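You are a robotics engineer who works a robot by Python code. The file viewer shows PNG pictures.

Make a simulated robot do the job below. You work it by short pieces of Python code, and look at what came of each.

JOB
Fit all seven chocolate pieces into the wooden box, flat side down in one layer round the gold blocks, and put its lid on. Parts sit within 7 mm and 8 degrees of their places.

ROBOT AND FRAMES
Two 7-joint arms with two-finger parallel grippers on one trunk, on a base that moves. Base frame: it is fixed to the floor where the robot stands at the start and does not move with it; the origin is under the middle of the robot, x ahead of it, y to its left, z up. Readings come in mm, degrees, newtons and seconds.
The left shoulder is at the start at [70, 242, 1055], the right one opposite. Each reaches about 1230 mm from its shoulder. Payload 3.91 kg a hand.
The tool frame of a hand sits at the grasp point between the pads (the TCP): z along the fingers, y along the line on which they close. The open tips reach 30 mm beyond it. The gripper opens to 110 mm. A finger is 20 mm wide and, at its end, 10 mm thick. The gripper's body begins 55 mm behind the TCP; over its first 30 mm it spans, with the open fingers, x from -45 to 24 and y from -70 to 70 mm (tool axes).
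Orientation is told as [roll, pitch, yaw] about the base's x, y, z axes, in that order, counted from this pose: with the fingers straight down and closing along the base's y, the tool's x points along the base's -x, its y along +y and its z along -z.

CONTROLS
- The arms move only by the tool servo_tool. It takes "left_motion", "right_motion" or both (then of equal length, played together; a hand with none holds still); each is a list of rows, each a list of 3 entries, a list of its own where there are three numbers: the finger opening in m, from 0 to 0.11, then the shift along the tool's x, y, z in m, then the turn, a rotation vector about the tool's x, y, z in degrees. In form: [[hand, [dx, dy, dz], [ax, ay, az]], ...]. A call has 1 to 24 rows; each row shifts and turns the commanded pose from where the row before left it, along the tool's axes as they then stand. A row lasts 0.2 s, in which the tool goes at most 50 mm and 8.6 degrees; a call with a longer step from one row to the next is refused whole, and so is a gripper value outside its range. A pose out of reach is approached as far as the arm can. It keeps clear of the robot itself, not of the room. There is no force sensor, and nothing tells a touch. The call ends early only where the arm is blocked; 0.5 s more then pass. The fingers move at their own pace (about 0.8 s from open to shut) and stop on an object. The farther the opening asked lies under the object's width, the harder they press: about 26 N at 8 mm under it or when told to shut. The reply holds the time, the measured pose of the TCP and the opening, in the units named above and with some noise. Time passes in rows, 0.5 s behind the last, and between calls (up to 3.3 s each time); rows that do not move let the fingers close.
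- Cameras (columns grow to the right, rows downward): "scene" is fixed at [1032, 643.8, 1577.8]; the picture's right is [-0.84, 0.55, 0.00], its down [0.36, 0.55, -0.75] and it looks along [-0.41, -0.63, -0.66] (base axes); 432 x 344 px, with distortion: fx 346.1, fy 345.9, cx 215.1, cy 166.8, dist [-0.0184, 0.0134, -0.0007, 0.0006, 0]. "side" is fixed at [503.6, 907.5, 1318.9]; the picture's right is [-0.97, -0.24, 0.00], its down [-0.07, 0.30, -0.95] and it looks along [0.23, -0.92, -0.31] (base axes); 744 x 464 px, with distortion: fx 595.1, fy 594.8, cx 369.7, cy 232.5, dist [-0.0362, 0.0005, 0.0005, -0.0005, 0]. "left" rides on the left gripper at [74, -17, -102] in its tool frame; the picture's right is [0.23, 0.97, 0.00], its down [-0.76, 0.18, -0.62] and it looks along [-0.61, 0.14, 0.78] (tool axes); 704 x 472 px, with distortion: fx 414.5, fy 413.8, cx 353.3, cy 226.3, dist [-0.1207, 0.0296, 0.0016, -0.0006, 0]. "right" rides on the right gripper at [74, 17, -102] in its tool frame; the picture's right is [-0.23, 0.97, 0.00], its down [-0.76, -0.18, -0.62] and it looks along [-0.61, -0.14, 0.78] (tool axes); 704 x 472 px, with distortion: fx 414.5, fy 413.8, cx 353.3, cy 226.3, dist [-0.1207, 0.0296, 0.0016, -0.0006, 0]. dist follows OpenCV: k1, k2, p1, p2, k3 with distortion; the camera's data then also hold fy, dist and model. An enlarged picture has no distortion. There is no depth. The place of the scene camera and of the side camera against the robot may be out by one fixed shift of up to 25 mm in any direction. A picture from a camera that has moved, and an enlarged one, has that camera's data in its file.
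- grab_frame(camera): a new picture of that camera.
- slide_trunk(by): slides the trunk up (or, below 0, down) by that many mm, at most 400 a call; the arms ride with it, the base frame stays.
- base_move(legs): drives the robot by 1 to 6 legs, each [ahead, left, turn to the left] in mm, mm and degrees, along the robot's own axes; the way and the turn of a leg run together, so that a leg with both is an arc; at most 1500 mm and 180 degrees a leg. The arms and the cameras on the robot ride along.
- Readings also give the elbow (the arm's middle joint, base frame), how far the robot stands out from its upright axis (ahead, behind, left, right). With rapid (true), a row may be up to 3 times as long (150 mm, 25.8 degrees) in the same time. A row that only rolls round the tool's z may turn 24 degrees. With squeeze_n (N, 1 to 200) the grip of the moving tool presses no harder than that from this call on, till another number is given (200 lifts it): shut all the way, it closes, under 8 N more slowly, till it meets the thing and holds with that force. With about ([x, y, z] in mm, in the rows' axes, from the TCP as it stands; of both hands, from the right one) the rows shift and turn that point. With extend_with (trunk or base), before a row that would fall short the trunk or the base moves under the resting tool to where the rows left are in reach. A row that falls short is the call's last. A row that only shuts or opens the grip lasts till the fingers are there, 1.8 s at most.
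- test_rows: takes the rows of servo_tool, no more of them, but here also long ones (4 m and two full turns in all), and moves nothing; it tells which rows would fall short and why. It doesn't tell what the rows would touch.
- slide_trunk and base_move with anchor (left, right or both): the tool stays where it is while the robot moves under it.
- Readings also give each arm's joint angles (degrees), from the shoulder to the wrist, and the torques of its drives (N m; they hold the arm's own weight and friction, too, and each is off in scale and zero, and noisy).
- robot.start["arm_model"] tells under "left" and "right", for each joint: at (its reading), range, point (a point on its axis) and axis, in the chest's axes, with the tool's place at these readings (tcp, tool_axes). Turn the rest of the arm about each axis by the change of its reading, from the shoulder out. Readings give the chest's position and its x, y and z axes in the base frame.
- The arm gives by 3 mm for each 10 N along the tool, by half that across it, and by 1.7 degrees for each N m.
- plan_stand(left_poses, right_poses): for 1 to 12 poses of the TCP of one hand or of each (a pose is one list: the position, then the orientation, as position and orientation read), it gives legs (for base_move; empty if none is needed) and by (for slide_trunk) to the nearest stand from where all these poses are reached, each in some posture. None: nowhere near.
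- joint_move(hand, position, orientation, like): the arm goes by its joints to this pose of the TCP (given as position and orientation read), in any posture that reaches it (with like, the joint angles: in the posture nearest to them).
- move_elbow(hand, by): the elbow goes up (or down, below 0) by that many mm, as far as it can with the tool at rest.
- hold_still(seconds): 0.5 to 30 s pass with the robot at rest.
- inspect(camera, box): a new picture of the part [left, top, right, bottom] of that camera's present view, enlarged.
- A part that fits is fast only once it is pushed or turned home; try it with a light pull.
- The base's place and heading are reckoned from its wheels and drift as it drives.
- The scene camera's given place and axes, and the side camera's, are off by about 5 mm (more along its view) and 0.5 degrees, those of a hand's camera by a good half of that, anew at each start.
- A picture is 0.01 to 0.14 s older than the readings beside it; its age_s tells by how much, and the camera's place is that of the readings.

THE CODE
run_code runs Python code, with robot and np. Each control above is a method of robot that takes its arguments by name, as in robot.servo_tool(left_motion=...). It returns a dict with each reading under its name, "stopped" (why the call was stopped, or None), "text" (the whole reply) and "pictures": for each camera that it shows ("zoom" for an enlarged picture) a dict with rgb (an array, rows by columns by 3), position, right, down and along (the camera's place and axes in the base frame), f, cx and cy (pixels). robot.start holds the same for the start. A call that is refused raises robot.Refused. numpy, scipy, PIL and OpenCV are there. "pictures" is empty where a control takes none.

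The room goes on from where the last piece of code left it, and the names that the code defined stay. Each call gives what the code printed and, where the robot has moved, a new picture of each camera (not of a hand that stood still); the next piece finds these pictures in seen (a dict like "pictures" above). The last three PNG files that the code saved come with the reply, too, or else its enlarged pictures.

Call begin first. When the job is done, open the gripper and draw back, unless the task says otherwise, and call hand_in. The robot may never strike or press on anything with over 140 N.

Request:
begin()

```text
The code runs in /workdir/runs/start0.
t: 0.0
left_position: [612.7, 402.6, 1221.2]
left_orientation: [0.1, 0.1, 0.1]
left_opening: 110.1
left_joint angles: [120.4, 65.7, -85.1, 109.6, 114.1, -115.4, 49.9]
left_joint torques: [26.98, -10.77, 19.59, -5.68, -0.17, 0.21, -0.11]
left_elbow: [289.2, 721.9, 1186.6]
right_position: [812.0, -344.7, 1245.4]
right_orientation: [-0.1, 0.0, 0.0]
right_opening: 110.1
right_joint angles: [113.3, 46.2, -82.6, 82.4, -76.3, 115.4, -139.7]
right_joint torques: [40.02, -9.23, 12.63, -4.57, -0.77, -0.04, 0.01]
right_elbow: [436.0, -604.6, 1216.1]
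trunk travel left (down, up): [-500.0, 440.0]
robot x, y, heading: [-1.5, 1.3, 0.2]
stands out: [879.0, 270.0, 807.0, 694.0]
chest position: [9.0, 0.9, 1055.1]
chest axes: [[1.0, 0.0, -0.0087], [0.0, 1.0, -0.0008], [0.0087, 0.0008, 1.0]]
at 0 s; pictures: scene, right, left, side
```

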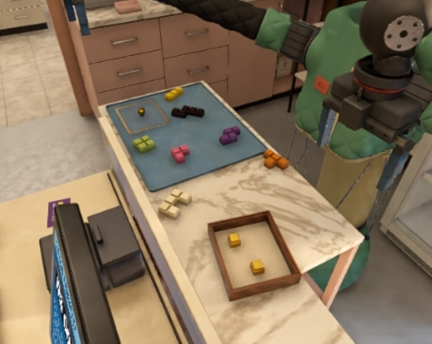

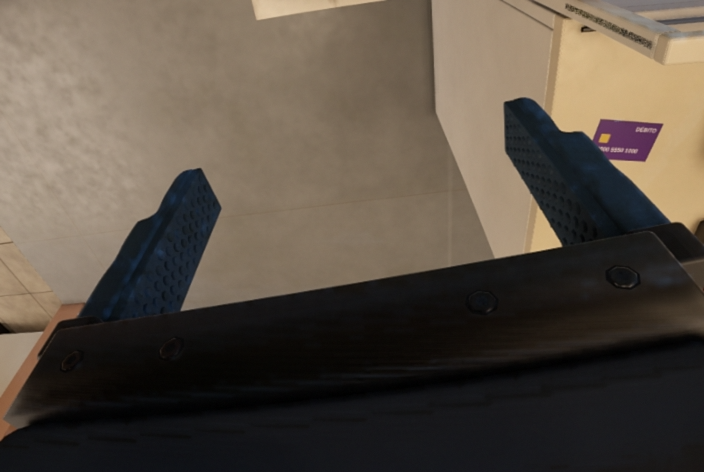

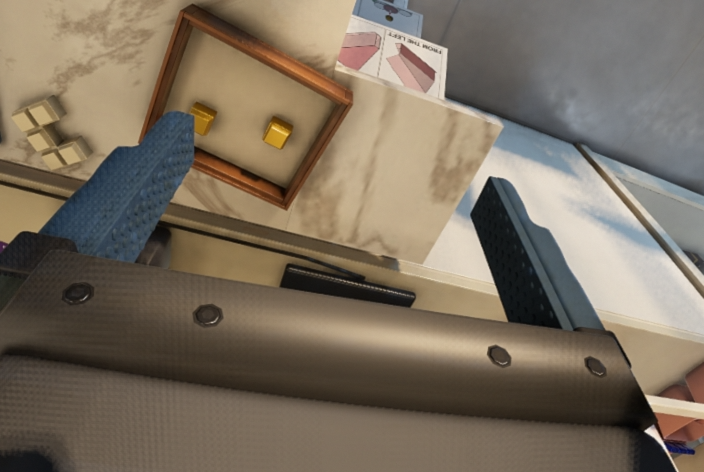

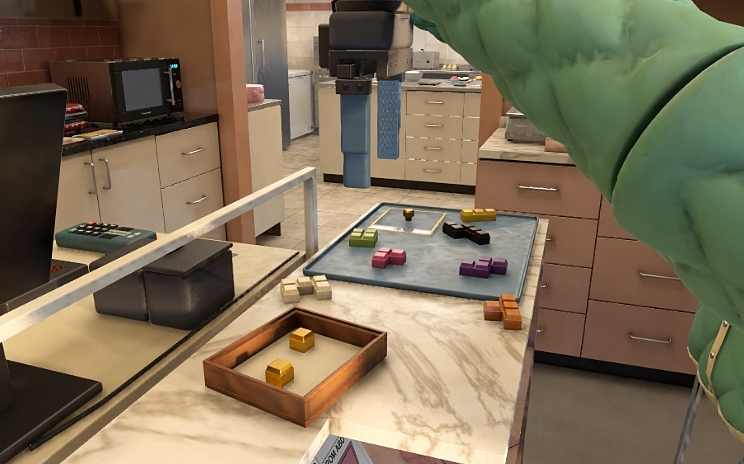

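```python
print(robot.start.keys())
for k,v in robot.start['pictures'].items():
    print(k,{a:b for a,b in v.items() if a!='rgb'})
print(robot.start['arm_model'])
r=robot.inspect(camera='scene',box=[90,70,300,230])
r2=robot.inspect(camera='side',box=[270,185,560,345])
r3=robot.inspect(camera='scene',box=[140,170,320,310])
print(r['text'])
```

```text
dict_keys(['stopped', 'text', 't', 'left_position', 'left_orientation', 'left_opening', 'left_joint angles', 'left_joint torques', 'left_elbow', 'right_position', 'right_orientation', 'right_opening', 'right_joint angles', 'right_joint torques', 'right_elbow', 'trunk travel left (down, up)', 'robot x, y, heading', 'stands out', 'chest position', 'chest axes', 'pictures', 'arm_model'])
scene {'position': array([1032. ,  643.8, 1577.8]), 'right': array([-0.8358,  0.5491,  0.    ]), 'down': array([ 0.3621,  0.5512, -0.7517]), 'along': array([-0.4127, -0.6282, -0.6595]), 'f': 346.1, 'cx': 215.1, 'cy': 166.8, 'fy': 345.9, 'dist': array([-0.0184,  0.0134, -0.0007,  0.0006,  0.    ]), 'model': 'radial', 'age_s': 0.019}
right {'position': array([ 737.4, -325. , 1348.3]), 'right': array([ 2.256e-01,  9.743e-01, -9.000e-04]), 'down': array([ 0.7622, -0.1759,  0.623 ]), 'along': array([ 0.6068, -0.1413, -0.7821]), 'f': 414.5, 'cx': 353.3, 'cy': 226.3, 'fy': 413.8, 'dist': array([-0.1207,  0.0296,  0.0016, -0.0006,  0.    ]), 'model': 'radial', 'age_s': 0.022}
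left {'position': array([ 538.3,  387. , 1324.4]), 'right': array([-0.2274,  0.9739,  0.    ]), 'down': array([0.7619, 0.1779, 0.6229]), 'along': array([ 0.6065,  0.1416, -0.7824]), 'f': 414.5, 'cx': 353.3, 'cy': 226.3, 'fy': 413.8, 'dist': array([-0.1207,  0.0296,  0.0016, -0.0006,  0.    ]), 'model': 'radial', 'age_s': 0.041}
side {'position': array([ 503.6,  907.5, 1318.9]), 'right': array([-0.9711, -0.2385,  0.    ]), 'down': array([-0.0745,  0.3032, -0.95  ]), 'along': array([ 0.2266, -0.9226, -0.3122]), 'f': 595.1, 'cx': 369.7, 'cy': 232.5, 'fy': 594.8, 'dist': array([-0.0362,  0.0005,  0.0005, -0.0005,  0.    ]), 'model': 'radial', 'age_s': 0.02}
{'left': {'at': [120.43, 65.73, -85.1, 109.58, 114.15, -115.4, 49.89], 'range': [[-66.0, 170.0], [-23.0, 147.0], [-147.0, 147.0], [2.0, 144.0], [-164.0, 164.0], [-115.0, 115.0], [-172.0, 172.0]], 'point': [[60.8, 155.1, 1.4], [60.8, 241.7, 1.5], [118.0, 389.6, 35.8], [278.8, 719.4, 136.1], [392.0, 635.7, 220.1], [587.1, 400.9, 368.6], [588.0, 401.0, 313.7]], 'axis': [[0.0, -1.0, -0.0008], [-0.514, -0.0007, 0.8578], [-0.3526, -0.9115, -0.212], [0.5788, -0.0344, -0.8147], [-0.5746, 0.6917, -0.4375], [-0.7647, -0.6442, -0.014], [-0.0168, -0.0017, 0.9999]], 'slides': [False, False, False, False, False, False, False], 'tcp': [590.3, 401.2, 178.7], 'tool_axes': [[-0.9999, 0.0001, -0.0168], [0.0, 1.0, 0.0017], [0.0168, 0.0017, -0.9999]]}, 'right': {'at': [113.29, 46.17, -82.63, 82.39, -76.32, 115.36, -139.65], 'range': [[-66.0, 170.0], [-23.0, 147.0], [-147.0, 147.0], [2.0, 144.0], [-164.0, 164.0], [-115.0, 115.0], [-172.0, 172.0]], 'point': [[60.8, -156.7, 1.2], [60.8, -243.3, 1.1], [163.6, -360.4, 46.3], [425.9, -608.1, 167.0], [555.1, -544.6, 245.5], [786.4, -346.0, 394.8], [787.3, -346.0, 339.8]], 'axis': [[0.0, -1.0, -0.0008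], [0.4035, 0.0007, -0.915], [0.6337, -0.7216, 0.2789], [-0.4848, -0.0895, 0.87], [0.6815, 0.5849, 0.4399], [-0.6474, 0.7621, -0.0104], [0.0165, 0.0004, -0.9999]], 'slides': [False, False, False, False, False, False, False], 'tcp': [789.6, -345.9, 204.9], 'tool_axes': [[-0.9999, 0.0, -0.0165], [0.0, 1.0, 0.0004], [0.0165, 0.0004, -0.9999]]}}
2.05 times; it has an f, cx and cy of its own
at 0 s; pictures: 002_zoom.png, 003_zoom.png, 004_zoom.png
```

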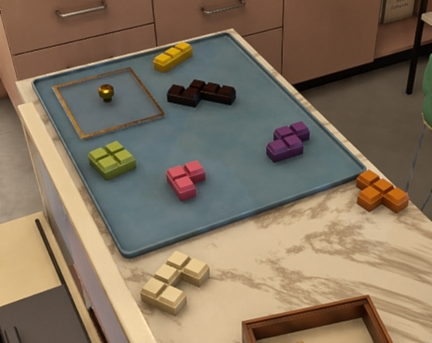

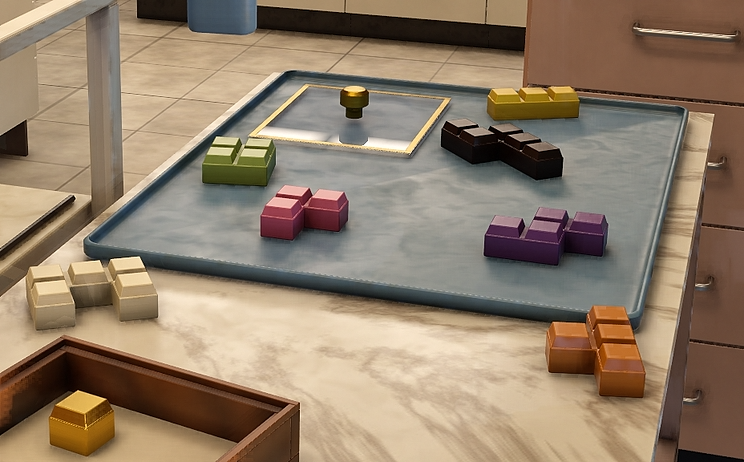

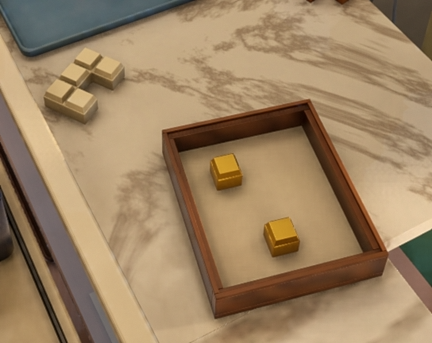

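```python
import cv2, pickle
from PIL import Image
from scipy.spatial.transform import Rotation as Rot
from scipy.optimize import least_squares
np.set_printoptions(precision=2,suppress=True,linewidth=150)
def camK(c):
    return np.array([[c['f'],0,c['cx']],[0,c.get('fy',c['f']),c['cy']],[0,0,1.]]), np.array(c.get('dist',np.zeros(5)),float)
def camR(c):
    M=np.array([c['right'],c['down'],c['along']],float)
    u,s,vt=np.linalg.svd(M); return u@vt
def ray(c,uv):
    K,d=camK(c)
    p=cv2.undistortPointsIter(np.array(uv,float).reshape(-1,1,2),K,d,None,None,(3,50,1e-9)).reshape(-1,2)
    v=np.c_[p,np.ones(len(p))]@camR(c)
    v/=np.linalg.norm(v,axis=1)[:,None]
    return v if np.ndim(uv)>1 else v[0]
def proj(c,P):
    K,d=camK(c)
    Q=(np.array(P,float).reshape(-1,3)-c['position'])@camR(c).T
    x=Q[:,0]/Q[:,2];y=Q[:,1]/Q[:,2];r2=x*x+y*y
    k=1+d[0]*r2+d[1]*r2*r2+d[4]*r2**3
    xd=x*k+2*d[2]*x*y+d[3]*(r2+2*x*x); yd=y*k+d[2]*(r2+2*y*y)+2*d[3]*x*y
    o=np.c_[K[0,0]*xd+K[0,2],K[1,1]*yd+K[1,2]]
    return o if np.ndim(P)>1 else o[0]
def onz(c,uv,z):
    v=ray(c,uv); p=np.array(c['position'])
    if v.ndim==1: return p+v*(z-p[2])/v[2]
    return p+v*((z-p[2])/v[:,2])[:,None]
def tri(obs):
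    A=np.zeros((3,3));b=np.zeros(3)
    for c,uv in obs:
        v=ray(c,uv);M=np.eye(3)-np.outer(v,v);A+=M;b+=M@c['position']
    P=np.linalg.solve(A,b)
    return P,[float(np.linalg.norm(proj(c,P)-uv).round(1)) for c,uv in obs]
S=robot.start['pictures']
print('gold1',tri([(S['scene'],(234,238)),(S['side'],(301,333)),(S['left'],(203,112))]))
print('gold2',tri([(S['scene'],(257,264)),(S['side'],(279,366)),(S['left'],(279,129))]))
for n,a,b,c in [('c',(208,224),(296,308),None),('c',(270,211),(386,333),(191,4)),('c',(301,274),(305,399),(352,93)),('c',(229,291),(204,361),(287,199))]:
    o=[(S['scene'],a),(S['side'],b)]+([(S['left'],c)] if c else [])
    print(n,tri(o))
for n,a,b in [('knob',(141,110),(408,211)),('yellow',(174,92),(478,211)),('dark',(188,110),(466,229)),('green',(144,143),(363,233)),('pink',(180,151),(388,252)),('purple',(230,132),(484,263)),('orange',(276,157),(503,305)),('cream',(175,201),(305,282))]:
    print(n,tri([(S['scene'],a),(S['side'],b)]))
```

```text
gold1 (array([736.82, 278.26, 958.54]), [2.0, 10.1, 16.5])
gold2 (array([736.29, 355.14, 957.54]), [1.1, 9.7, 13.0])
c (array([773.7 , 221.4 , 972.32]), [0.5, 0.8])
c (array([631.46, 271.26, 973.74]), [1.7, 6.8, 13.9])
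c (array([681.26, 419.75, 964.66]), [2.2, 11.3, 13.4])
c (array([819.4 , 373.78, 959.57]), [1.4, 11.8, 13.8])
knob (array([ 709.29, -285.46,  975.64]), [2.1, 3.3])
yellow (array([ 565.61, -330.33,  974.29]), [2.4, 3.9])
dark (array([ 580.17, -207.64,  970.84]), [2.4, 4.0])
green (array([ 769.23, -131.37,  968.86]), [1.4, 2.1])
pink (array([700.99, -40.95, 969.05]), [1.7, 2.7])
purple (array([535.06, -35.29, 968.79]), [2.6, 4.6])
orange (array([499.32, 131.38, 971.67]), [2.6, 5.2])
cream (array([799.41, 112.75, 963.8 ]), [0.8, 1.3])
at 0 s; pictures: none, as the robot has not moved
```

```python
R0=np.diag([-1.,1,-1])
def o2R(o): return Rot.from_euler('xyz',o,degrees=True).as_matrix()@R0
def R2o(R): return Rot.from_matrix(R@R0).as_euler('xyz',degrees=True)
ST={'last':robot.start,'open':{'left':0.11,'right':0.11}}
LOG=[]
def upd(r):
    if 'left_position' in r: ST['last']=r
    if r.get('stopped'): print('STOPPED:',r['stopped'])
    return r
def pose(h):
    r=ST['last']; return np.array(r[h+'_position'],float),o2R(r[h+'_orientation'])
def mkrows(p,R,p1,R1,g,step=40,ang=7.5,nmin=1):
    rv=Rot.from_matrix(R.T@R1).as_rotvec()
    n=int(max(nmin,np.ceil(np.linalg.norm(p1-p)/step),np.ceil(np.degrees(np.linalg.norm(rv))/ang)))
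    rows=[];Rc=R.copy();dR=Rot.from_rotvec(rv/n).as_matrix()
    for i in range(n):
        rows.append([float(g),(Rc.T@(p1-p)/n/1000).tolist(),np.degrees(rv/n).tolist()]);Rc=Rc@dR
    return rows
def play(h,rows,**kw):
    r=None
    for i in range(0,len(rows),24):
        r=upd(robot.servo_tool(**{h+'_motion':rows[i:i+24]},**kw))
        if r.get('stopped'): break
    return r
def goto(h,p1,o1=None,g=None,step=40,ang=7.5,verbose=True,**kw):
    p,R=pose(h)
    if g is not None: ST['open'][h]=g
    R1=R if o1 is None else (o2R(o1) if np.ndim(o1)==1 else o1)
    r=play(h,mkrows(p,R,np.array(p1,float),R1,ST['open'][h],step,ang),**kw)
    if verbose: show(h)
    return r
def test(h,p1,o1):
    p,R=pose(h)
    rv=Rot.from_matrix(R.T@o2R(o1)).as_rotvec(degrees=True)
    r=robot.test_rows(**{h+'_motion':[[ST['open'][h],(R.T@(np.array(p1)-p)/1000).tolist(),rv.tolist()]]})
    return r['text']
def show(h):
    r=ST['last'];print(h,'t',r['t'],'p',r[h+'_position'],'o',r[h+'_orientation'],'g',r[h+'_opening'],'q',r[h+'_joint angles'],'elb',r[h+'_elbow'])
def grab(h,name=None):
    r=robot.grab_frame(camera=h); upd(r); c=r['pictures'][h]
    return c
def save(img,name): Image.fromarray(np.ascontiguousarray(img)).save(name)
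print(test('left',[700,330,1150],[0,20,0]))
print(test('left',[640,330,1120],[0,0,0]))
print(tri([(S['scene'],(68,52)),(S['side'],(312,170))]))
print(robot.grab_frame(camera='left')['text'])
```

```text
every row is in reach
every row is in reach
(array([ 893.73, -290.43, 1127.09]), [32.0, 39.4])
taken
at 0 s; pictures: scene, side
```

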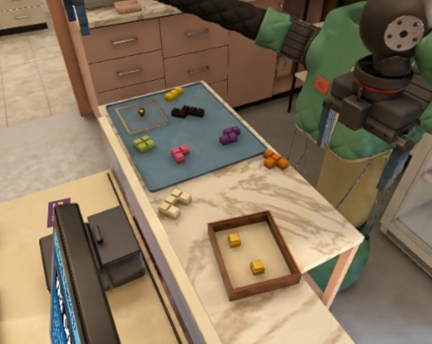

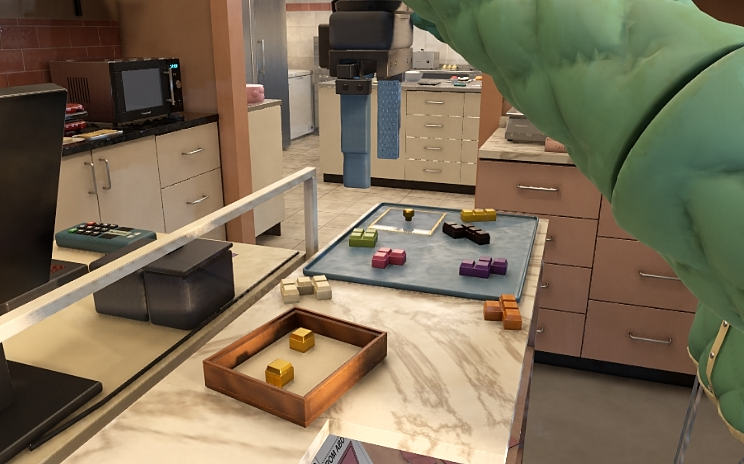

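```python
V={}
goto('left',[670,330,1110],[0,10,0])
V['b1']=grab('left')
print(V['b1']['position'],V['b1']['age_s'])
```

```text
left t 2.1 p [668.6, 331.8, 1110.6] o [0.0, 10.0, -0.1] g 110.1 q [115.1, 58.6, -94.2, 107.9, 115.6, -108.2, 52.8] elb [354.3, 682.5, 1188.3]
[ 612.9  313.8 1223.5] 0.032
at 2 s; pictures: scene, left, side
```

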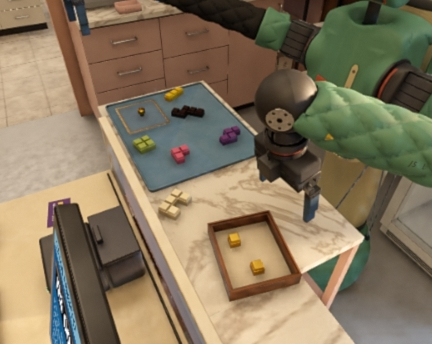

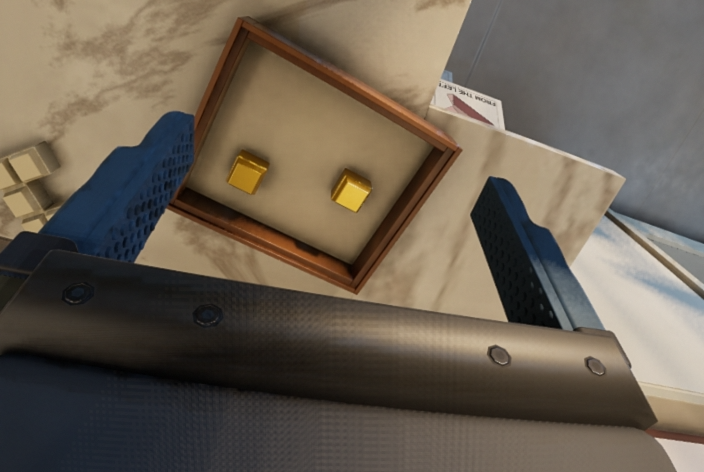

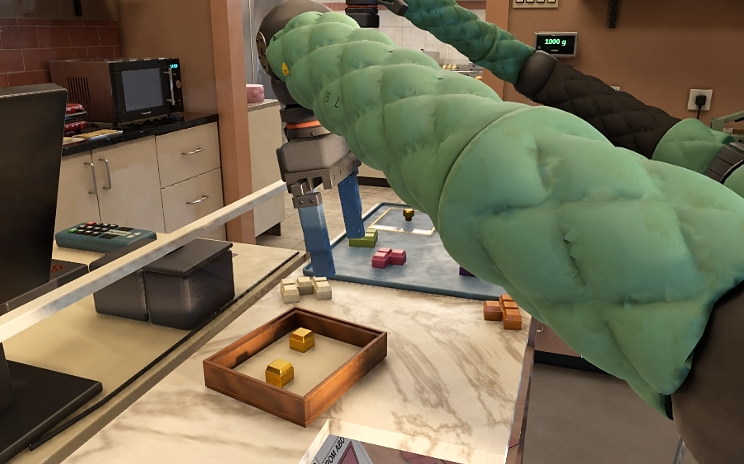

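```python
def snap(h,name):
    c=grab(h); p,R=pose(h); c=dict(c); c['tp']=p; c['tR']=R; c['hand']=h; c['g']=ST['last'][h+'_opening']; V[name]=c; return c
c=snap('left','b1')
CAMT={'left':(c['tR'].T@(c['position']-c['tp']), camR(c)@c['tR'])}
print(CAMT)
def lookpose(h,target,o,dist=230,uv=(335,160)):
    R=o2R(o); t,M=CAMT[h]
    d=np.array([(uv[0]-353.3)/414.5,(uv[1]-226.3)/413.8,1]);d/=np.linalg.norm(d)
    return np.array(target)-dist*(R@M.T@d)-R@t
BC=[725,320,950]
for i,o in enumerate([[0,0,45],[0,0,-15],[0,0,-60],[0,0,-105]]):
    p=lookpose('left',BC,o,270); print(p)
    assert p[0]<780 and p[2]>1050
    goto('left',p,o); robot.hold_still(seconds=0.5); snap('left',f'b{i+2}')
save(np.vstack([np.hstack([V['b2']['rgb'],V['b3']['rgb']]),np.hstack([V['b4']['rgb'],V['b5']['rgb']])]),'m.png')
```

```text
{'left': (array([  74.43,  -18.1 , -101.52]), array([[ 0.23,  0.97, -0.  ],
       [-0.76,  0.18, -0.62],
       [-0.61,  0.14,  0.78]]))}
[ 685.12  278.82 1083.39]
left t 4.0 p [684.2, 276.7, 1084.2] o [-0.1, 0.1, 44.8] g 110.1 q [117.3, 55.7, -98.5, 111.8, 109.0, -97.1, 101.0] elb [368.5, 666.6, 1206.4]
[ 669.4   333.94 1083.39]
left t 7.3 p [669.1, 333.0, 1085.7] o [0.1, 0.1, -14.8] g 110.1 q [114.4, 61.5, -93.9, 113.0, 107.3, -101.3, 38.1] elb [337.7, 699.3, 1170.7]
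[ 695.54  369.18 1083.39]
left t 9.5 p [697.5, 370.2, 1080.7] o [-0.3, -0.2, -60.0] g 110.1 q [111.5, 62.4, -91.9, 108.7, 105.0, -102.4, -12.3] elb [334.6, 703.9, 1157.2]
[ 738.94  375.6  1083.39]
left t 11.8 p [737.2, 373.1, 1084.6] o [0.0, 0.4, -105.0] g 110.1 q [108.4, 59.6, -89.0, 103.2, 102.4, -104.0, -59.8] elb [361.7, 689.2, 1148.7]
at 12 s; pictures: scene, left, side, m.png
```

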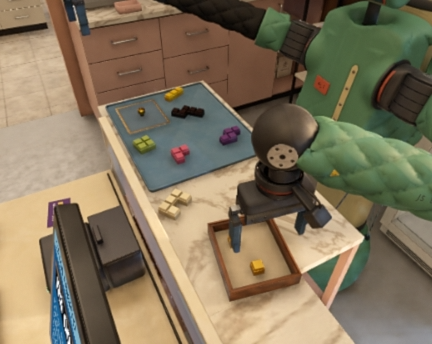

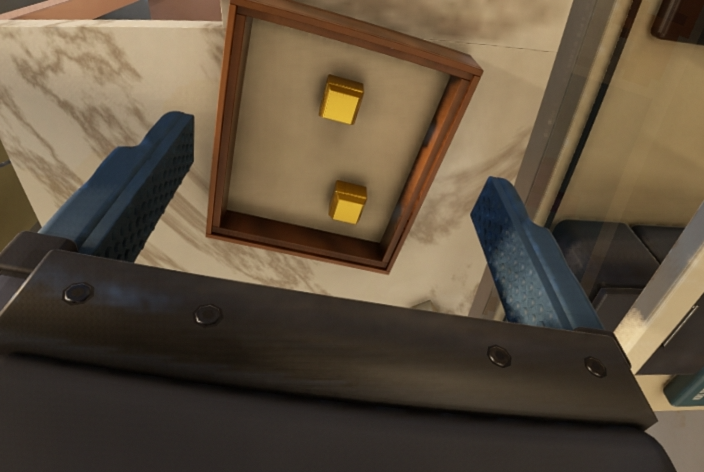

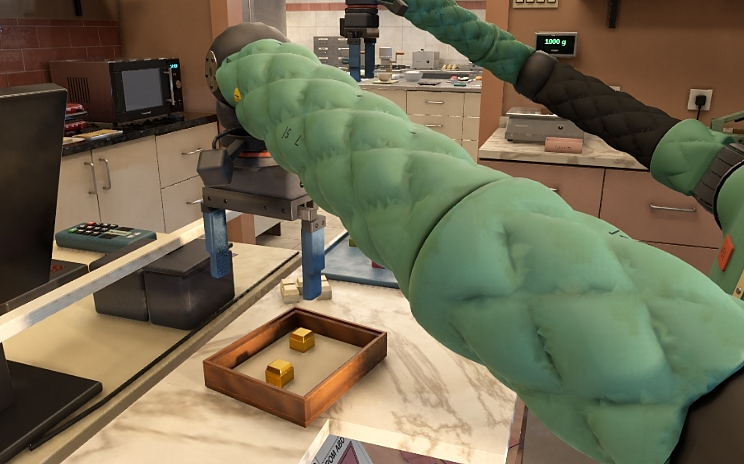

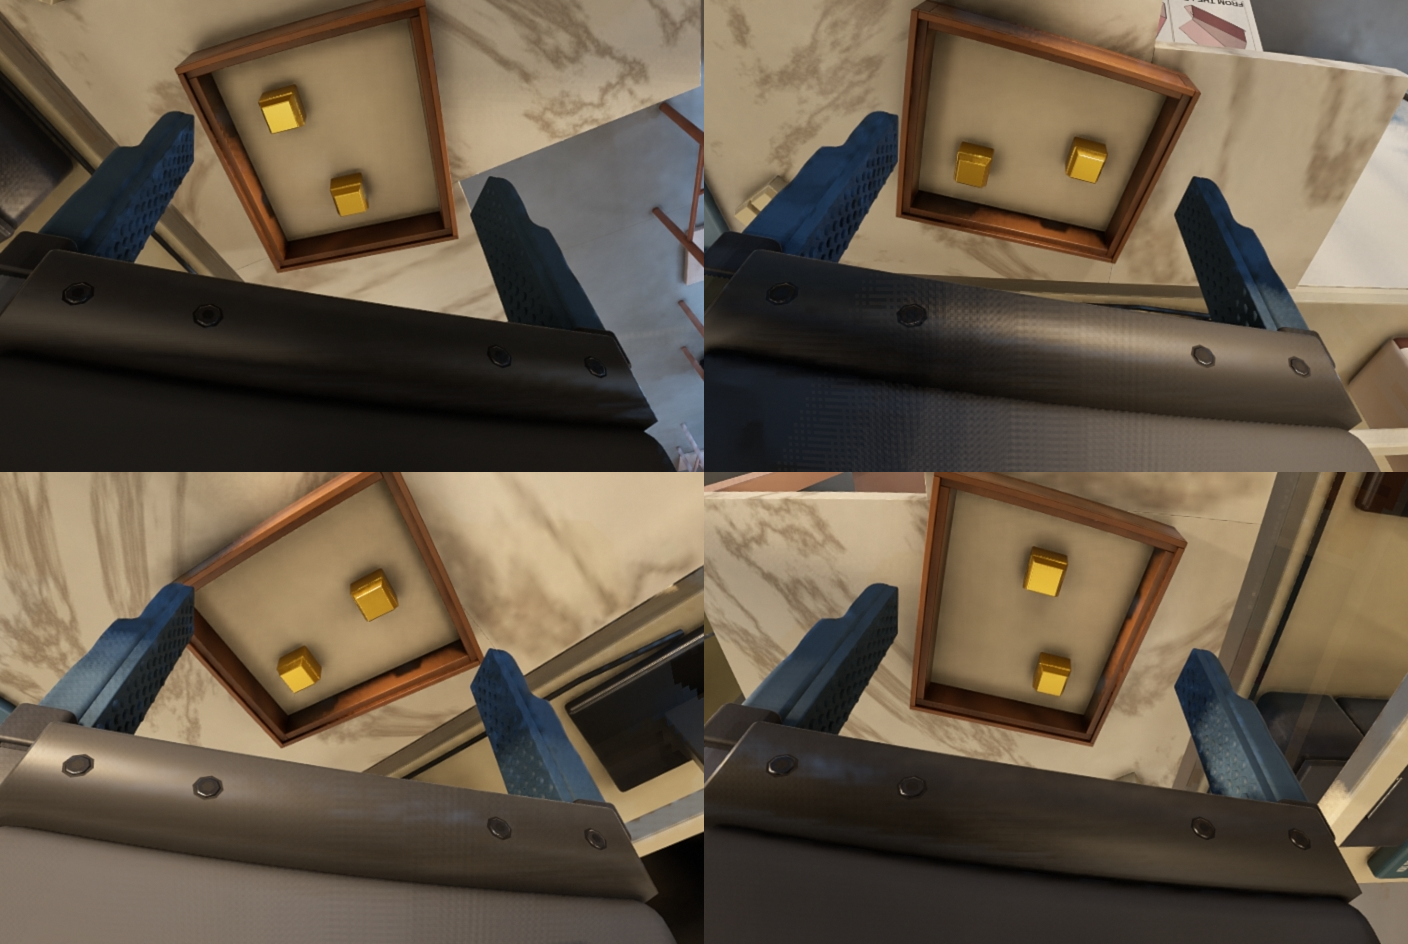

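```python
for i in range(8):
    r=robot.grab_frame(camera='left'); c=r['pictures']['left']
    print(list(r.keys()) if i==0 else '', r.get('left_position'),c['position'],c['along']*100,c['right']*100)
for i in range(8):
    r=robot.hold_still(seconds=0.5); print(r['t'],r['left_position'],r['left_orientation'],r['left_joint angles'],r['left_opening'],r['chest position'],r['robot x, y, heading'])
```

```text
['stopped', 'text', 'taken', 'pictures'] None [ 738.   449.  1188.5] [ -1.62 -61.7  -78.67] [99.96 -2.96  0.27]
 None [ 738.   449.  1188.5] [ -1.62 -61.7  -78.67] [99.96 -2.96  0.27]
 None [ 738.   449.  1188.5] [ -1.62 -61.7  -78.67] [99.96 -2.96  0.27]
 None [ 738.   449.  1188.5] [ -1.62 -61.7  -78.67] [99.96 -2.96  0.27]
 None [ 738.   449.  1188.5] [ -1.62 -61.7  -78.67] [99.96 -2.96  0.27]
 None [ 738.   449.  1188.5] [ -1.62 -61.7  -78.67] [99.96 -2.96  0.27]
 None [ 738.   449.  1188.5] [ -1.62 -61.7  -78.67] [99.96 -2.96  0.27]
 None [ 738.   449.  1188.5] [ -1.62 -61.7  -78.67] [99.96 -2.96  0.27]
12.8 [736.8, 372.8, 1084.7] [0.1, 0.4, -104.8] [108.4, 59.6, -89.0, 103.3, 102.4, -104.0, -59.6] 110.1 [8.8, 0.7, 1054.0] [-1.5, 1.3, 0.2]
13.3 [736.8, 372.8, 1084.7] [0.1, 0.4, -104.8] [108.4, 59.6, -89.0, 103.3, 102.4, -104.0, -59.6] 110.1 [8.8, 0.7, 1054.0] [-1.5, 1.3, 0.2]
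13.9 [736.8, 372.8, 1084.7] [0.1, 0.4, -104.8] [108.4, 59.6, -89.0, 103.3, 102.4, -104.0, -59.6] 110.1 [8.8, 0.7, 1054.0] [-1.5, 1.3, 0.2]
14.4 [736.8, 372.8, 1084.7] [0.1, 0.4, -104.8] [108.4, 59.6, -89.0, 103.3, 102.4, -104.0, -59.6] 110.1 [8.8, 0.7, 1054.0] [-1.5, 1.3, 0.2]
14.9 [736.8, 372.8, 1084.7] [0.1, 0.4, -104.8] [108.4, 59.6, -89.0, 103.3, 102.4, -104.0, -59.6] 110.1 [8.8, 0.7, 1054.0] [-1.5, 1.3, 0.2]
15.4 [736.8, 372.8, 1084.7] [0.1, 0.4, -104.8] [108.4, 59.6, -89.0, 103.3, 102.4, -104.0, -59.6] 110.1 [8.8, 0.7, 1054.0] [-1.5, 1.3, 0.2]
15.9 [736.8, 372.8, 1084.7] [0.1, 0.4, -104.8] [108.4, 59.6, -89.0, 103.3, 102.4, -104.0, -59.6] 110.1 [8.8, 0.7, 1054.0] [-1.5, 1.3, 0.2]
16.4 [736.8, 372.8, 1084.7] [0.1, 0.4, -104.8] [108.4, 59.6, -89.0, 103.3, 102.4, -104.0, -59.6] 110.1 [8.8, 0.7, 1054.0] [-1.5, 1.3, 0.2]
at 16 s; pictures: scene, side
```

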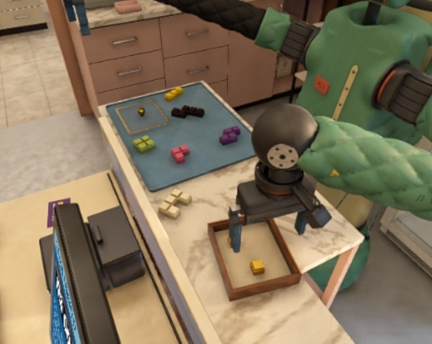

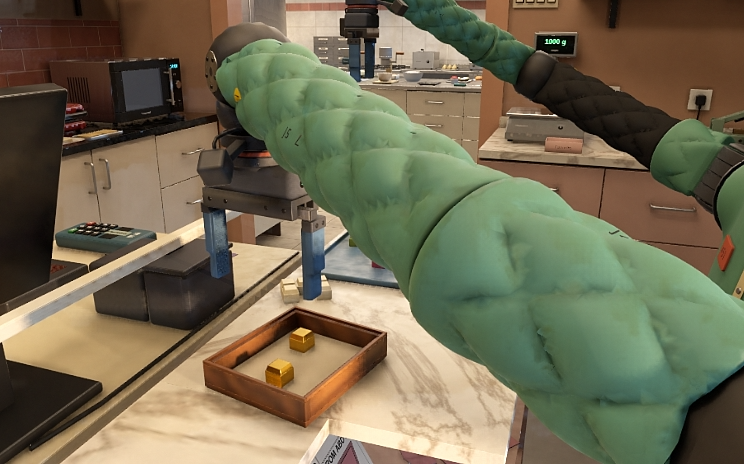

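```python
for k,c in V.items():
    print(k,c['tR'].T@(c['position']-c['tp']), Rot.from_matrix((camR(c)@c['tR']).T@CAMT['left'][1]).as_rotvec(degrees=True))
def crop(c,box,s=3,name=None,grid=20):
    im=c['rgb'] if isinstance(c,dict) else c
    l,t,r,b=box
    M=np.array([[s,0,(0.5-l)*s-0.5],[0,s,(0.5-t)*s-0.5]],float)
    o=cv2.warpAffine(im,M,((r-l)*s,(b-t)*s),flags=cv2.INTER_CUBIC)
    if name: save(o,name)
    return o
r=robot.inspect(camera='left',box=[190,0,500,290]); z=r['pictures']['zoom']; print({a:b for a,b in z.items() if a!='rgb'}, z['rgb'].shape)
r=robot.inspect(camera='left',box=[300,170,420,280])
r=robot.inspect(camera='side',box=[195,295,395,430])
```

```text
b1 [  74.43  -18.1  -101.52] [0. 0. 0.]
b2 [  71.61  -18.04 -102.34] [-0.08 -0.09  0.08]
b3 [  74.62  -15.97 -102.8 ] [ 0.15 -0.04  0.06]
b4 [  73.51  -18.29 -103.96] [-0.   -0.12  0.14]
b5 [  74.24  -18.87 -103.38] [-0.    0.04 -0.11]
{'position': array([ 737.9,  449. , 1188.5]), 'right': array([ 1.  , -0.03,  0.  ]), 'down': array([-0.02, -0.79,  0.62]), 'along': array([-0.02, -0.62, -0.79]), 'f': 643.0, 'cx': 365.7, 'cy': 372.6, 'age_s': 0.04} (474, 704, 3)
at 16 s; pictures: 043_zoom.png, 044_zoom.png, 045_zoom.png
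```

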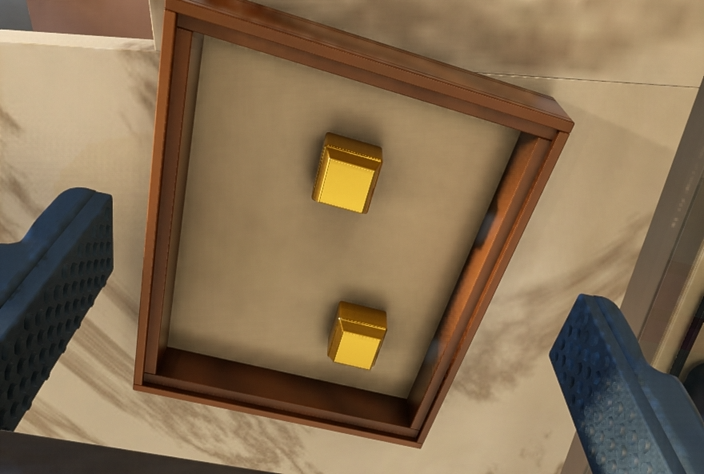

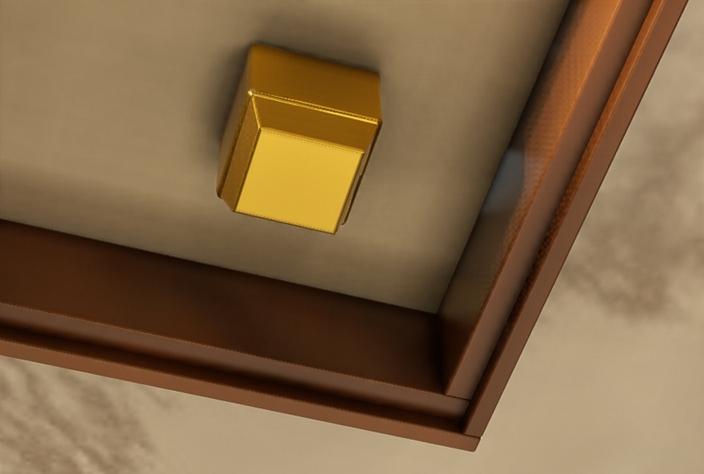

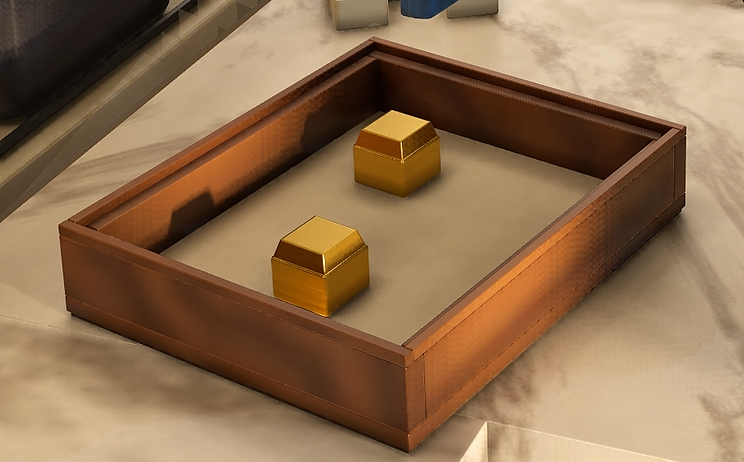

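```python
def ortho(c,z,x0,x1,y0,y1,res=0.5,mask=None,img=None):
    # picture: rows = +x (down), cols = +y (right)
    xs=np.arange(x0,x1,res);ys=np.arange(y0,y1,res)
    X,Y=np.meshgrid(xs,ys,indexing='ij')
    P=np.c_[X.ravel(),Y.ravel(),np.full(X.size,z)]
    uv=proj(c,P).astype(np.float32)
    Q=(P-c['position'])@camR(c).T
    bad=(Q[:,2]<1)|(np.hypot(Q[:,0],Q[:,1])/np.maximum(Q[:,2],1)>1.35)
    uv[bad]=-10
    mx=uv[:,0].reshape(X.shape);my=uv[:,1].reshape(X.shape)
    o=cv2.remap(c['rgb'] if img is None else img,mx,my,cv2.INTER_CUBIC)
    if mask is not None: return o,cv2.remap(mask,mx,my,cv2.INTER_NEAREST)
    return o
ML=np.full((472,704),255,np.uint8)
cv2.fillPoly(ML,[np.array([(0,225),(25,225),(100,140),(135,135),(165,103),(202,105),(202,180),(150,255),(490,310),(462,215),(485,168),(512,170),(535,212),(560,222),(612,320),(704,330),(704,472),(0,472)])],0)
ML[:4]=0;ML[:,:4]=0;ML[:,-4:]=0
V['s0']=dict(S['left']); V['s0']['tp']=np.array(robot.start['left_position']); V['s0']['tR']=o2R(robot.start['left_orientation']); V['s0']['hand']='left'
sift=cv2.SIFT_create(contrastThreshold=0.008)
def feats(c,z,ext,res=0.6,M=None):
    o,m=ortho(c,z,*ext,res=res,mask=ML if M is None else M)
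    g=cv2.cvtColor(o,cv2.COLOR_RGB2GRAY)
    m=cv2.erode(m,np.ones((9,9),np.uint8))
    kp,de=sift.detectAndCompute(g,m)
    xy=np.array([[ext[0]+k.pt[1]*res,ext[2]+k.pt[0]*res] for k in kp])
    return xy,de,o
ext=(470,880,100,560)
F={k:feats(V[k],935,ext) for k in V}
save(cv2.resize(np.vstack([np.hstack([F[k][2] for k in ['b1','b2','b3']]),np.hstack([F[k][2] for k in ['b4','b5','s0']])]),None,fx=.65,fy=.65,interpolation=cv2.INTER_AREA),'m.png')
import itertools
def match(Fa,Fb,rad=14):
    xa,da=Fa[:2];xb,db=Fb[:2]
    D=np.linalg.norm(xa[:,None]-xb[None],axis=2)
    dd=np.sqrt(np.maximum((da**2).sum(1)[:,None]+(db**2).sum(1)[None]-2*da@db.T,0))
    dd2=np.where(D<rad,dd,1e9)
    j=dd2.argmin(1);i=np.arange(len(xa))
    ok=(dd2[i,j]<200)&(dd2.argmin(0)[j]==i)
    return i[ok],j[ok]
for a,b in itertools.combinations(V,2):
    i,j=match(F[a],F[b]); 
    if len(i): print(a,b,len(i),np.median(F[a][0][i]-F[b][0][j],axis=0))
```

```text
b1 b2 83 [-2.4  -7.66]
b1 b3 317 [ 1.24 -1.3 ]
b1 b4 108 [ 1.71 -4.44]
b1 b5 65 [ 0.14 -8.41]
b1 s0 266 [-0.43 -1.2 ]
b2 b3 63 [-0.14  3.58]
b2 b4 41 [ 4.74 -1.01]
b2 b5 149 [  5.73 -10.88]
b2 s0 57 [-0.38  1.31]
b3 b4 122 [ 1.17 -3.44]
b3 b5 52 [-1.15 -2.21]
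b3 s0 291 [-1.52 -0.4 ]
b4 b5 80 [ 2.24 -4.02]
b4 s0 110 [-5.04 -1.29]
b5 s0 52 [-0.59  3.06]
at 16 s; pictures: m.png
```

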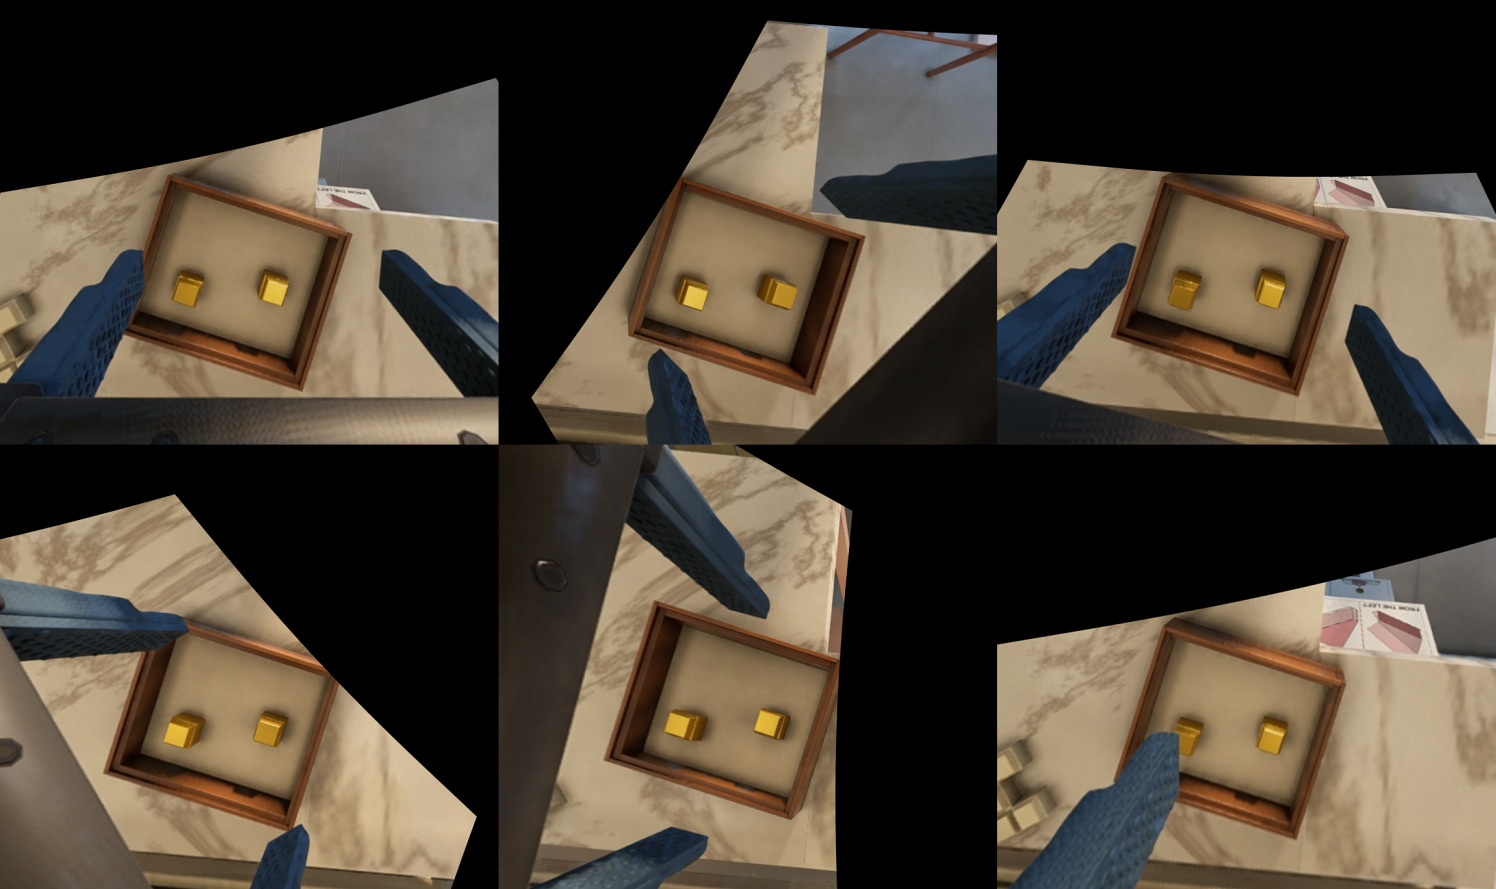

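```python
def corr(c,e,dv=None):
    # e: [shift in camera axes (mm), rotvec in camera axes (deg)]
    M=camR(c); o=dict(c)
    p=np.array(c['position'])+M.T@e[:3]
    M2=Rot.from_rotvec(np.radians(e[3:6])).as_matrix()@M
    if dv is not None:
        p=p+dv[:3]; M2=M2@Rot.from_rotvec(np.radians(dv[3:])).as_matrix().T
    o['position']=p;o['right'],o['down'],o['along']=M2
    return o
from matplotlib.path import Path as MPath
```

```text
Traceback (most recent call last):
  File "code9", line 11, in <module>
    from matplotlib.path import Path as MPath
ModuleNotFoundError: No module named 'matplotlib'
at 16 s; pictures: none, as the robot has not moved
```

```python
def corr(c,e,dv=None):
    M=camR(c); o=dict(c)
    p=np.array(c['position'])+M.T@e[:3]
    M2=Rot.from_rotvec(np.radians(e[3:6])).as_matrix()@M
    if dv is not None:
        p=p+dv[:3]; M2=M2@Rot.from_rotvec(np.radians(dv[3:])).as_matrix().T
    o['position']=p;o['right'],o['down'],o['along']=M2
    return o
boxpoly=np.array([(620,250),(678,435),(840,385),(782,200)],np.float32)
def oncounter(xy):
    x,y=xy
    if cv2.pointPolygonTest(boxpoly,(float(x),float(y)),True)>-5: return False
    if x>825: return False
    if x<675 and y>378: return False
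    if x>725 and y<160: return False
    return True
def getpairs(keys,F,zf,ok,rad=14,cams=None):
    out=[]
    for a,b in itertools.combinations(keys,2):
        i,j=match(F[a],F[b],rad)
        s=[k for k in range(len(i)) if ok(F[a][0][i[k]])]
        if len(s)<6: continue
        ca,cb=(V[a],V[b]) if cams is None else (cams[a],cams[b])
        ua=proj(ca,np.c_[F[a][0][i[s]],np.full(len(s),zf)]);ub=proj(cb,np.c_[F[b][0][j[s]],np.full(len(s),zf)])
        na=ray(V[a],ua)@camR(V[a]).T; nb=ray(V[b],ub)@camR(V[b]).T
        out.append((a,b,na,nb))
    return out
def hit(c,n,z):
    v=n@camR(c);p=c['position'];return (p+v*((z-p[2])/v[:,2])[:,None])[:,:2]
def BA(keys,pairs,sp=0.5,sr=0.1,x0=None):
    def res(x,raw=False):
        e=x[:6];z=x[6];cs={k:corr(V[k],e,x[7+6*i:13+6*i]) for i,k in enumerate(keys)}
        r=[(hit(cs[a],na,z)-hit(cs[b],nb,z)) for a,b,na,nb in pairs]
        if raw: return r,cs
        r=np.concatenate(r)/0.5; n=np.linalg.norm(r,axis=1,keepdims=True)
        r=r*np.sqrt(np.log1p(n**2))/np.maximum(n,1e-9)
        dv=x[7:].reshape(-1,6)
        return np.r_[r.ravel(),e[:3]/3,e[3:]/0.3,(dv[:,:3]/sp).ravel(),(dv[:,3:]/sr).ravel()]
    if x0 is None: x0=np.r_[np.zeros(6),935,np.zeros(6*len(keys))]
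    s=least_squares(res,x0)
    r,cs=res(s.x,True)
    print('e',s.x[:6],'z',s.x[6],'sd',np.sqrt(np.diag(np.linalg.inv(s.jac.T@s.jac)))[:7]);print(s.x[7:].reshape(-1,6))
    print([(a,b,len(q),round(float(np.median(np.linalg.norm(q,axis=1))),2)) for (a,b,_,_),q in zip(pairs,r)])
    return s.x,cs
keys=list(V)
pairs=getpairs(keys,F,935,oncounter)
x,cs=BA(keys,pairs,1,0.15)
F2={k:feats(cs[k],x[6],ext) for k in keys}
pairs=getpairs(keys,F2,x[6],oncounter,3,cs)
x,cs=BA(keys,pairs,1,0.15,x)
```

```text
e [ 3.84 -1.46 -2.69 -0.05 -0.08 -0.11] z 920.5574789945119 sd [0.87 1.82 2.31 0.08 0.17 0.22 3.27]
[[ 0.82  1.05  0.57 -0.05 -0.03 -0.02]
 [-0.97 -0.2   1.12  0.03 -0.    0.1 ]
 [ 0.08 -0.08 -0.31  0.   -0.04 -0.01]
 [-0.5   0.3  -0.15  0.12 -0.06 -0.03]
 [ 0.28  0.09 -0.03  0.02  0.05 -0.02]
 [ 0.29 -1.16 -1.2  -0.01  0.03 -0.03]]
[('b1', 'b3', 167, 0.17), ('b1', 'b4', 47, 0.22), ('b1', 'b5', 26, 0.18), ('b1', 's0', 162, 0.22), ('b2', 'b3', 9, 17.56), ('b2', 'b5', 77, 0.21), ('b2', 's0', 6, 11.15), ('b3', 'b4', 35, 0.26), ('b3', 'b5', 15, 0.26), ('b3', 's0', 163, 0.22), ('b4', 'b5', 26, 0.42), ('b4', 's0', 29, 0.37), ('b5', 's0', 20, 0.38)]
e [ 3.87 -1.38 -2.84 -0.02 -0.08 -0.13] z 921.1317348804878 sd [0.87 1.82 2.31 0.08 0.17 0.22 3.27]
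[[ 0.94  1.11  0.81 -0.05  0.   -0.01]
 [-0.96 -0.19  0.7   0.06  0.    0.07]
 [ 0.06 -0.05 -0.08  0.01 -0.03  0.01]
 [-0.54  0.49 -0.21  0.08 -0.06 -0.02]
 [ 0.24 -0.06 -0.2   0.03  0.07 -0.02]
 [ 0.26 -1.31 -1.02  0.01  0.02 -0.03]]
[('b1', 'b2', 8, 0.4), ('b1', 'b3', 173, 0.18), ('b1', 'b4', 41, 0.2), ('b1', 'b5', 27, 0.12), ('b1', 's0', 191, 0.22), ('b2', 'b4', 6, 0.29), ('b2', 'b5', 62, 0.15), ('b3', 'b4', 39, 0.27), ('b3', 'b5', 13, 0.25), ('b3', 's0', 161, 0.2), ('b4', 'b5', 20, 0.23), ('b4', 's0', 28, 0.35), ('b5', 's0', 14, 0.27)]
at 16 s; pictures: none, as the robot has not moved
```

```python
def snap(h,name,hold=True):
    if hold: upd(robot.hold_still(seconds=0.5))
    c=grab(h); p,R=pose(h); c=dict(c); c['tp']=p; c['tR']=R; c['hand']=h; c['g']=ST['last'][h+'_opening']; c['q']=ST['last'][h+'_joint angles']; V[name]=c
    return c
T=[640,220,921]
for i,(o,d) in enumerate([([0,0,-70],270),([-25,0,-20],260),([0,28,0],250),([25,0,10],270),([0,-15,0],290),([0,0,70],260)]):
    p=lookpose('left',T,o,d); print(p,test('left',p,o))
```

```text
[ 619.53  273.54 1054.39] every row is in reach
[ 608.68  287.27 1034.1 ] every row is in reach
[ 652.46  220.49 1045.74] every row is in reach
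[ 593.49  153.71 1041.5 ] every row is in reach
[ 536.18  217.67 1049.29] every row is in reach
[ 622.27  170.65 1045.69] every row is in reach
at 16 s; pictures: scene, side
```

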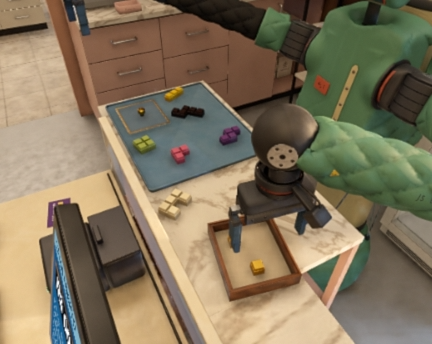

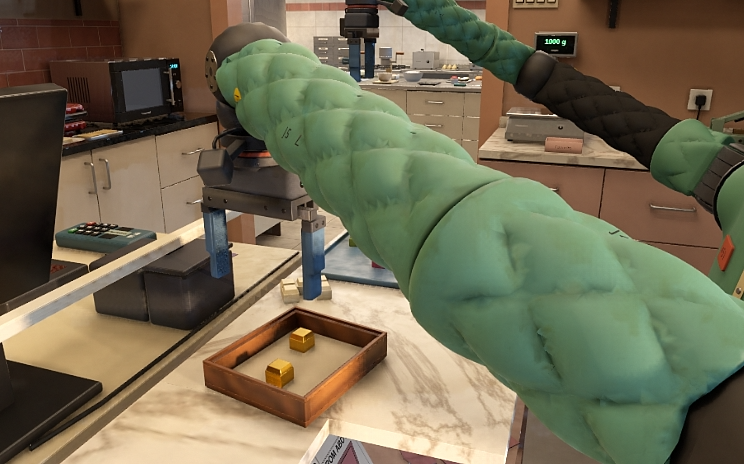

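```python
for i,(o,d) in enumerate([([0,0,-70],270),([-25,0,-20],270),([0,28,0],260),([25,0,10],280),([0,-15,0],290),([0,0,70],260)]):
    p=lookpose('left',T,o,d)
    r=goto('left',p,o)
    if r['stopped']: break
    c=snap('left',f'c{i}')
    print(c['tR'].T@(c['position']-c['tp']), Rot.from_matrix((camR(c)@c['tR']).T@CAMT['left'][1]).as_rotvec(degrees=True))
save(cv2.resize(np.vstack([np.hstack([V[f'c{i}']['rgb'] for i in (0,1,2)]),np.hstack([V[f'c{i}']['rgb'] for i in (3,4,5)])]),None,fx=.7,fy=.7,interpolation=cv2.INTER_AREA),'m.png')
```

```text
left t 18.0 p [619.8, 273.5, 1053.6] o [0.4, -0.1, -70.1] g 110.1 q [110.7, 60.3, -90.6, 121.7, 107.2, -98.9, -7.4] elb [350.1, 696.3, 1159.8]
[  74.26  -16.73 -103.38] [ 0.2   0.02 -0.03]
left t 20.5 p [603.7, 293.5, 1041.7] o [-25.0, 0.3, -19.7] g 110.1 q [107.5, 68.6, -91.2, 119.6, 123.9, -86.3, 33.6] elb [291.5, 729.9, 1128.2]
[  74.75  -17.7  -103.39] [ 0.02 -0.1  -0.03]
left t 23.2 p [654.4, 217.6, 1057.0] o [-0.2, 27.7, -0.2] g 110.1 q [113.5, 47.9, -100.9, 106.2, 130.5, -106.2, 60.8] elb [430.3, 620.3, 1206.5]
[  74.58  -16.62 -102.53] [0.13 0.06 0.11]
left t 25.8 p [586.7, 150.2, 1049.9] o [24.9, 0.1, 10.0] g 110.1 q [127.2, 37.1, -111.6, 121.6, 114.3, -102.5, 86.0] elb [437.7, 537.9, 1317.3]
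[  73.14  -17.59 -101.99] [-0.15  0.03  0.08]
left t 27.9 p [536.5, 219.3, 1050.0] o [0.2, -14.8, -0.1] g 110.1 q [127.9, 59.9, -105.5, 137.6, 100.5, -84.8, 75.6] elb [316.1, 692.3, 1232.7]
[  74.8   -15.72 -101.5 ] [ 0.15 -0.05  0.02]
left t 31.5 p [622.9, 169.2, 1042.9] o [0.0, -0.2, 69.9] g 110.1 q [126.5, 47.5, -111.0, 121.3, 113.6, -83.8, 137.9] elb [392.0, 619.6, 1276.2]
[  74.08  -16.27 -102.46] [0.1  0.09 0.15]
at 32 s; pictures: scene, left, side, m.png
```

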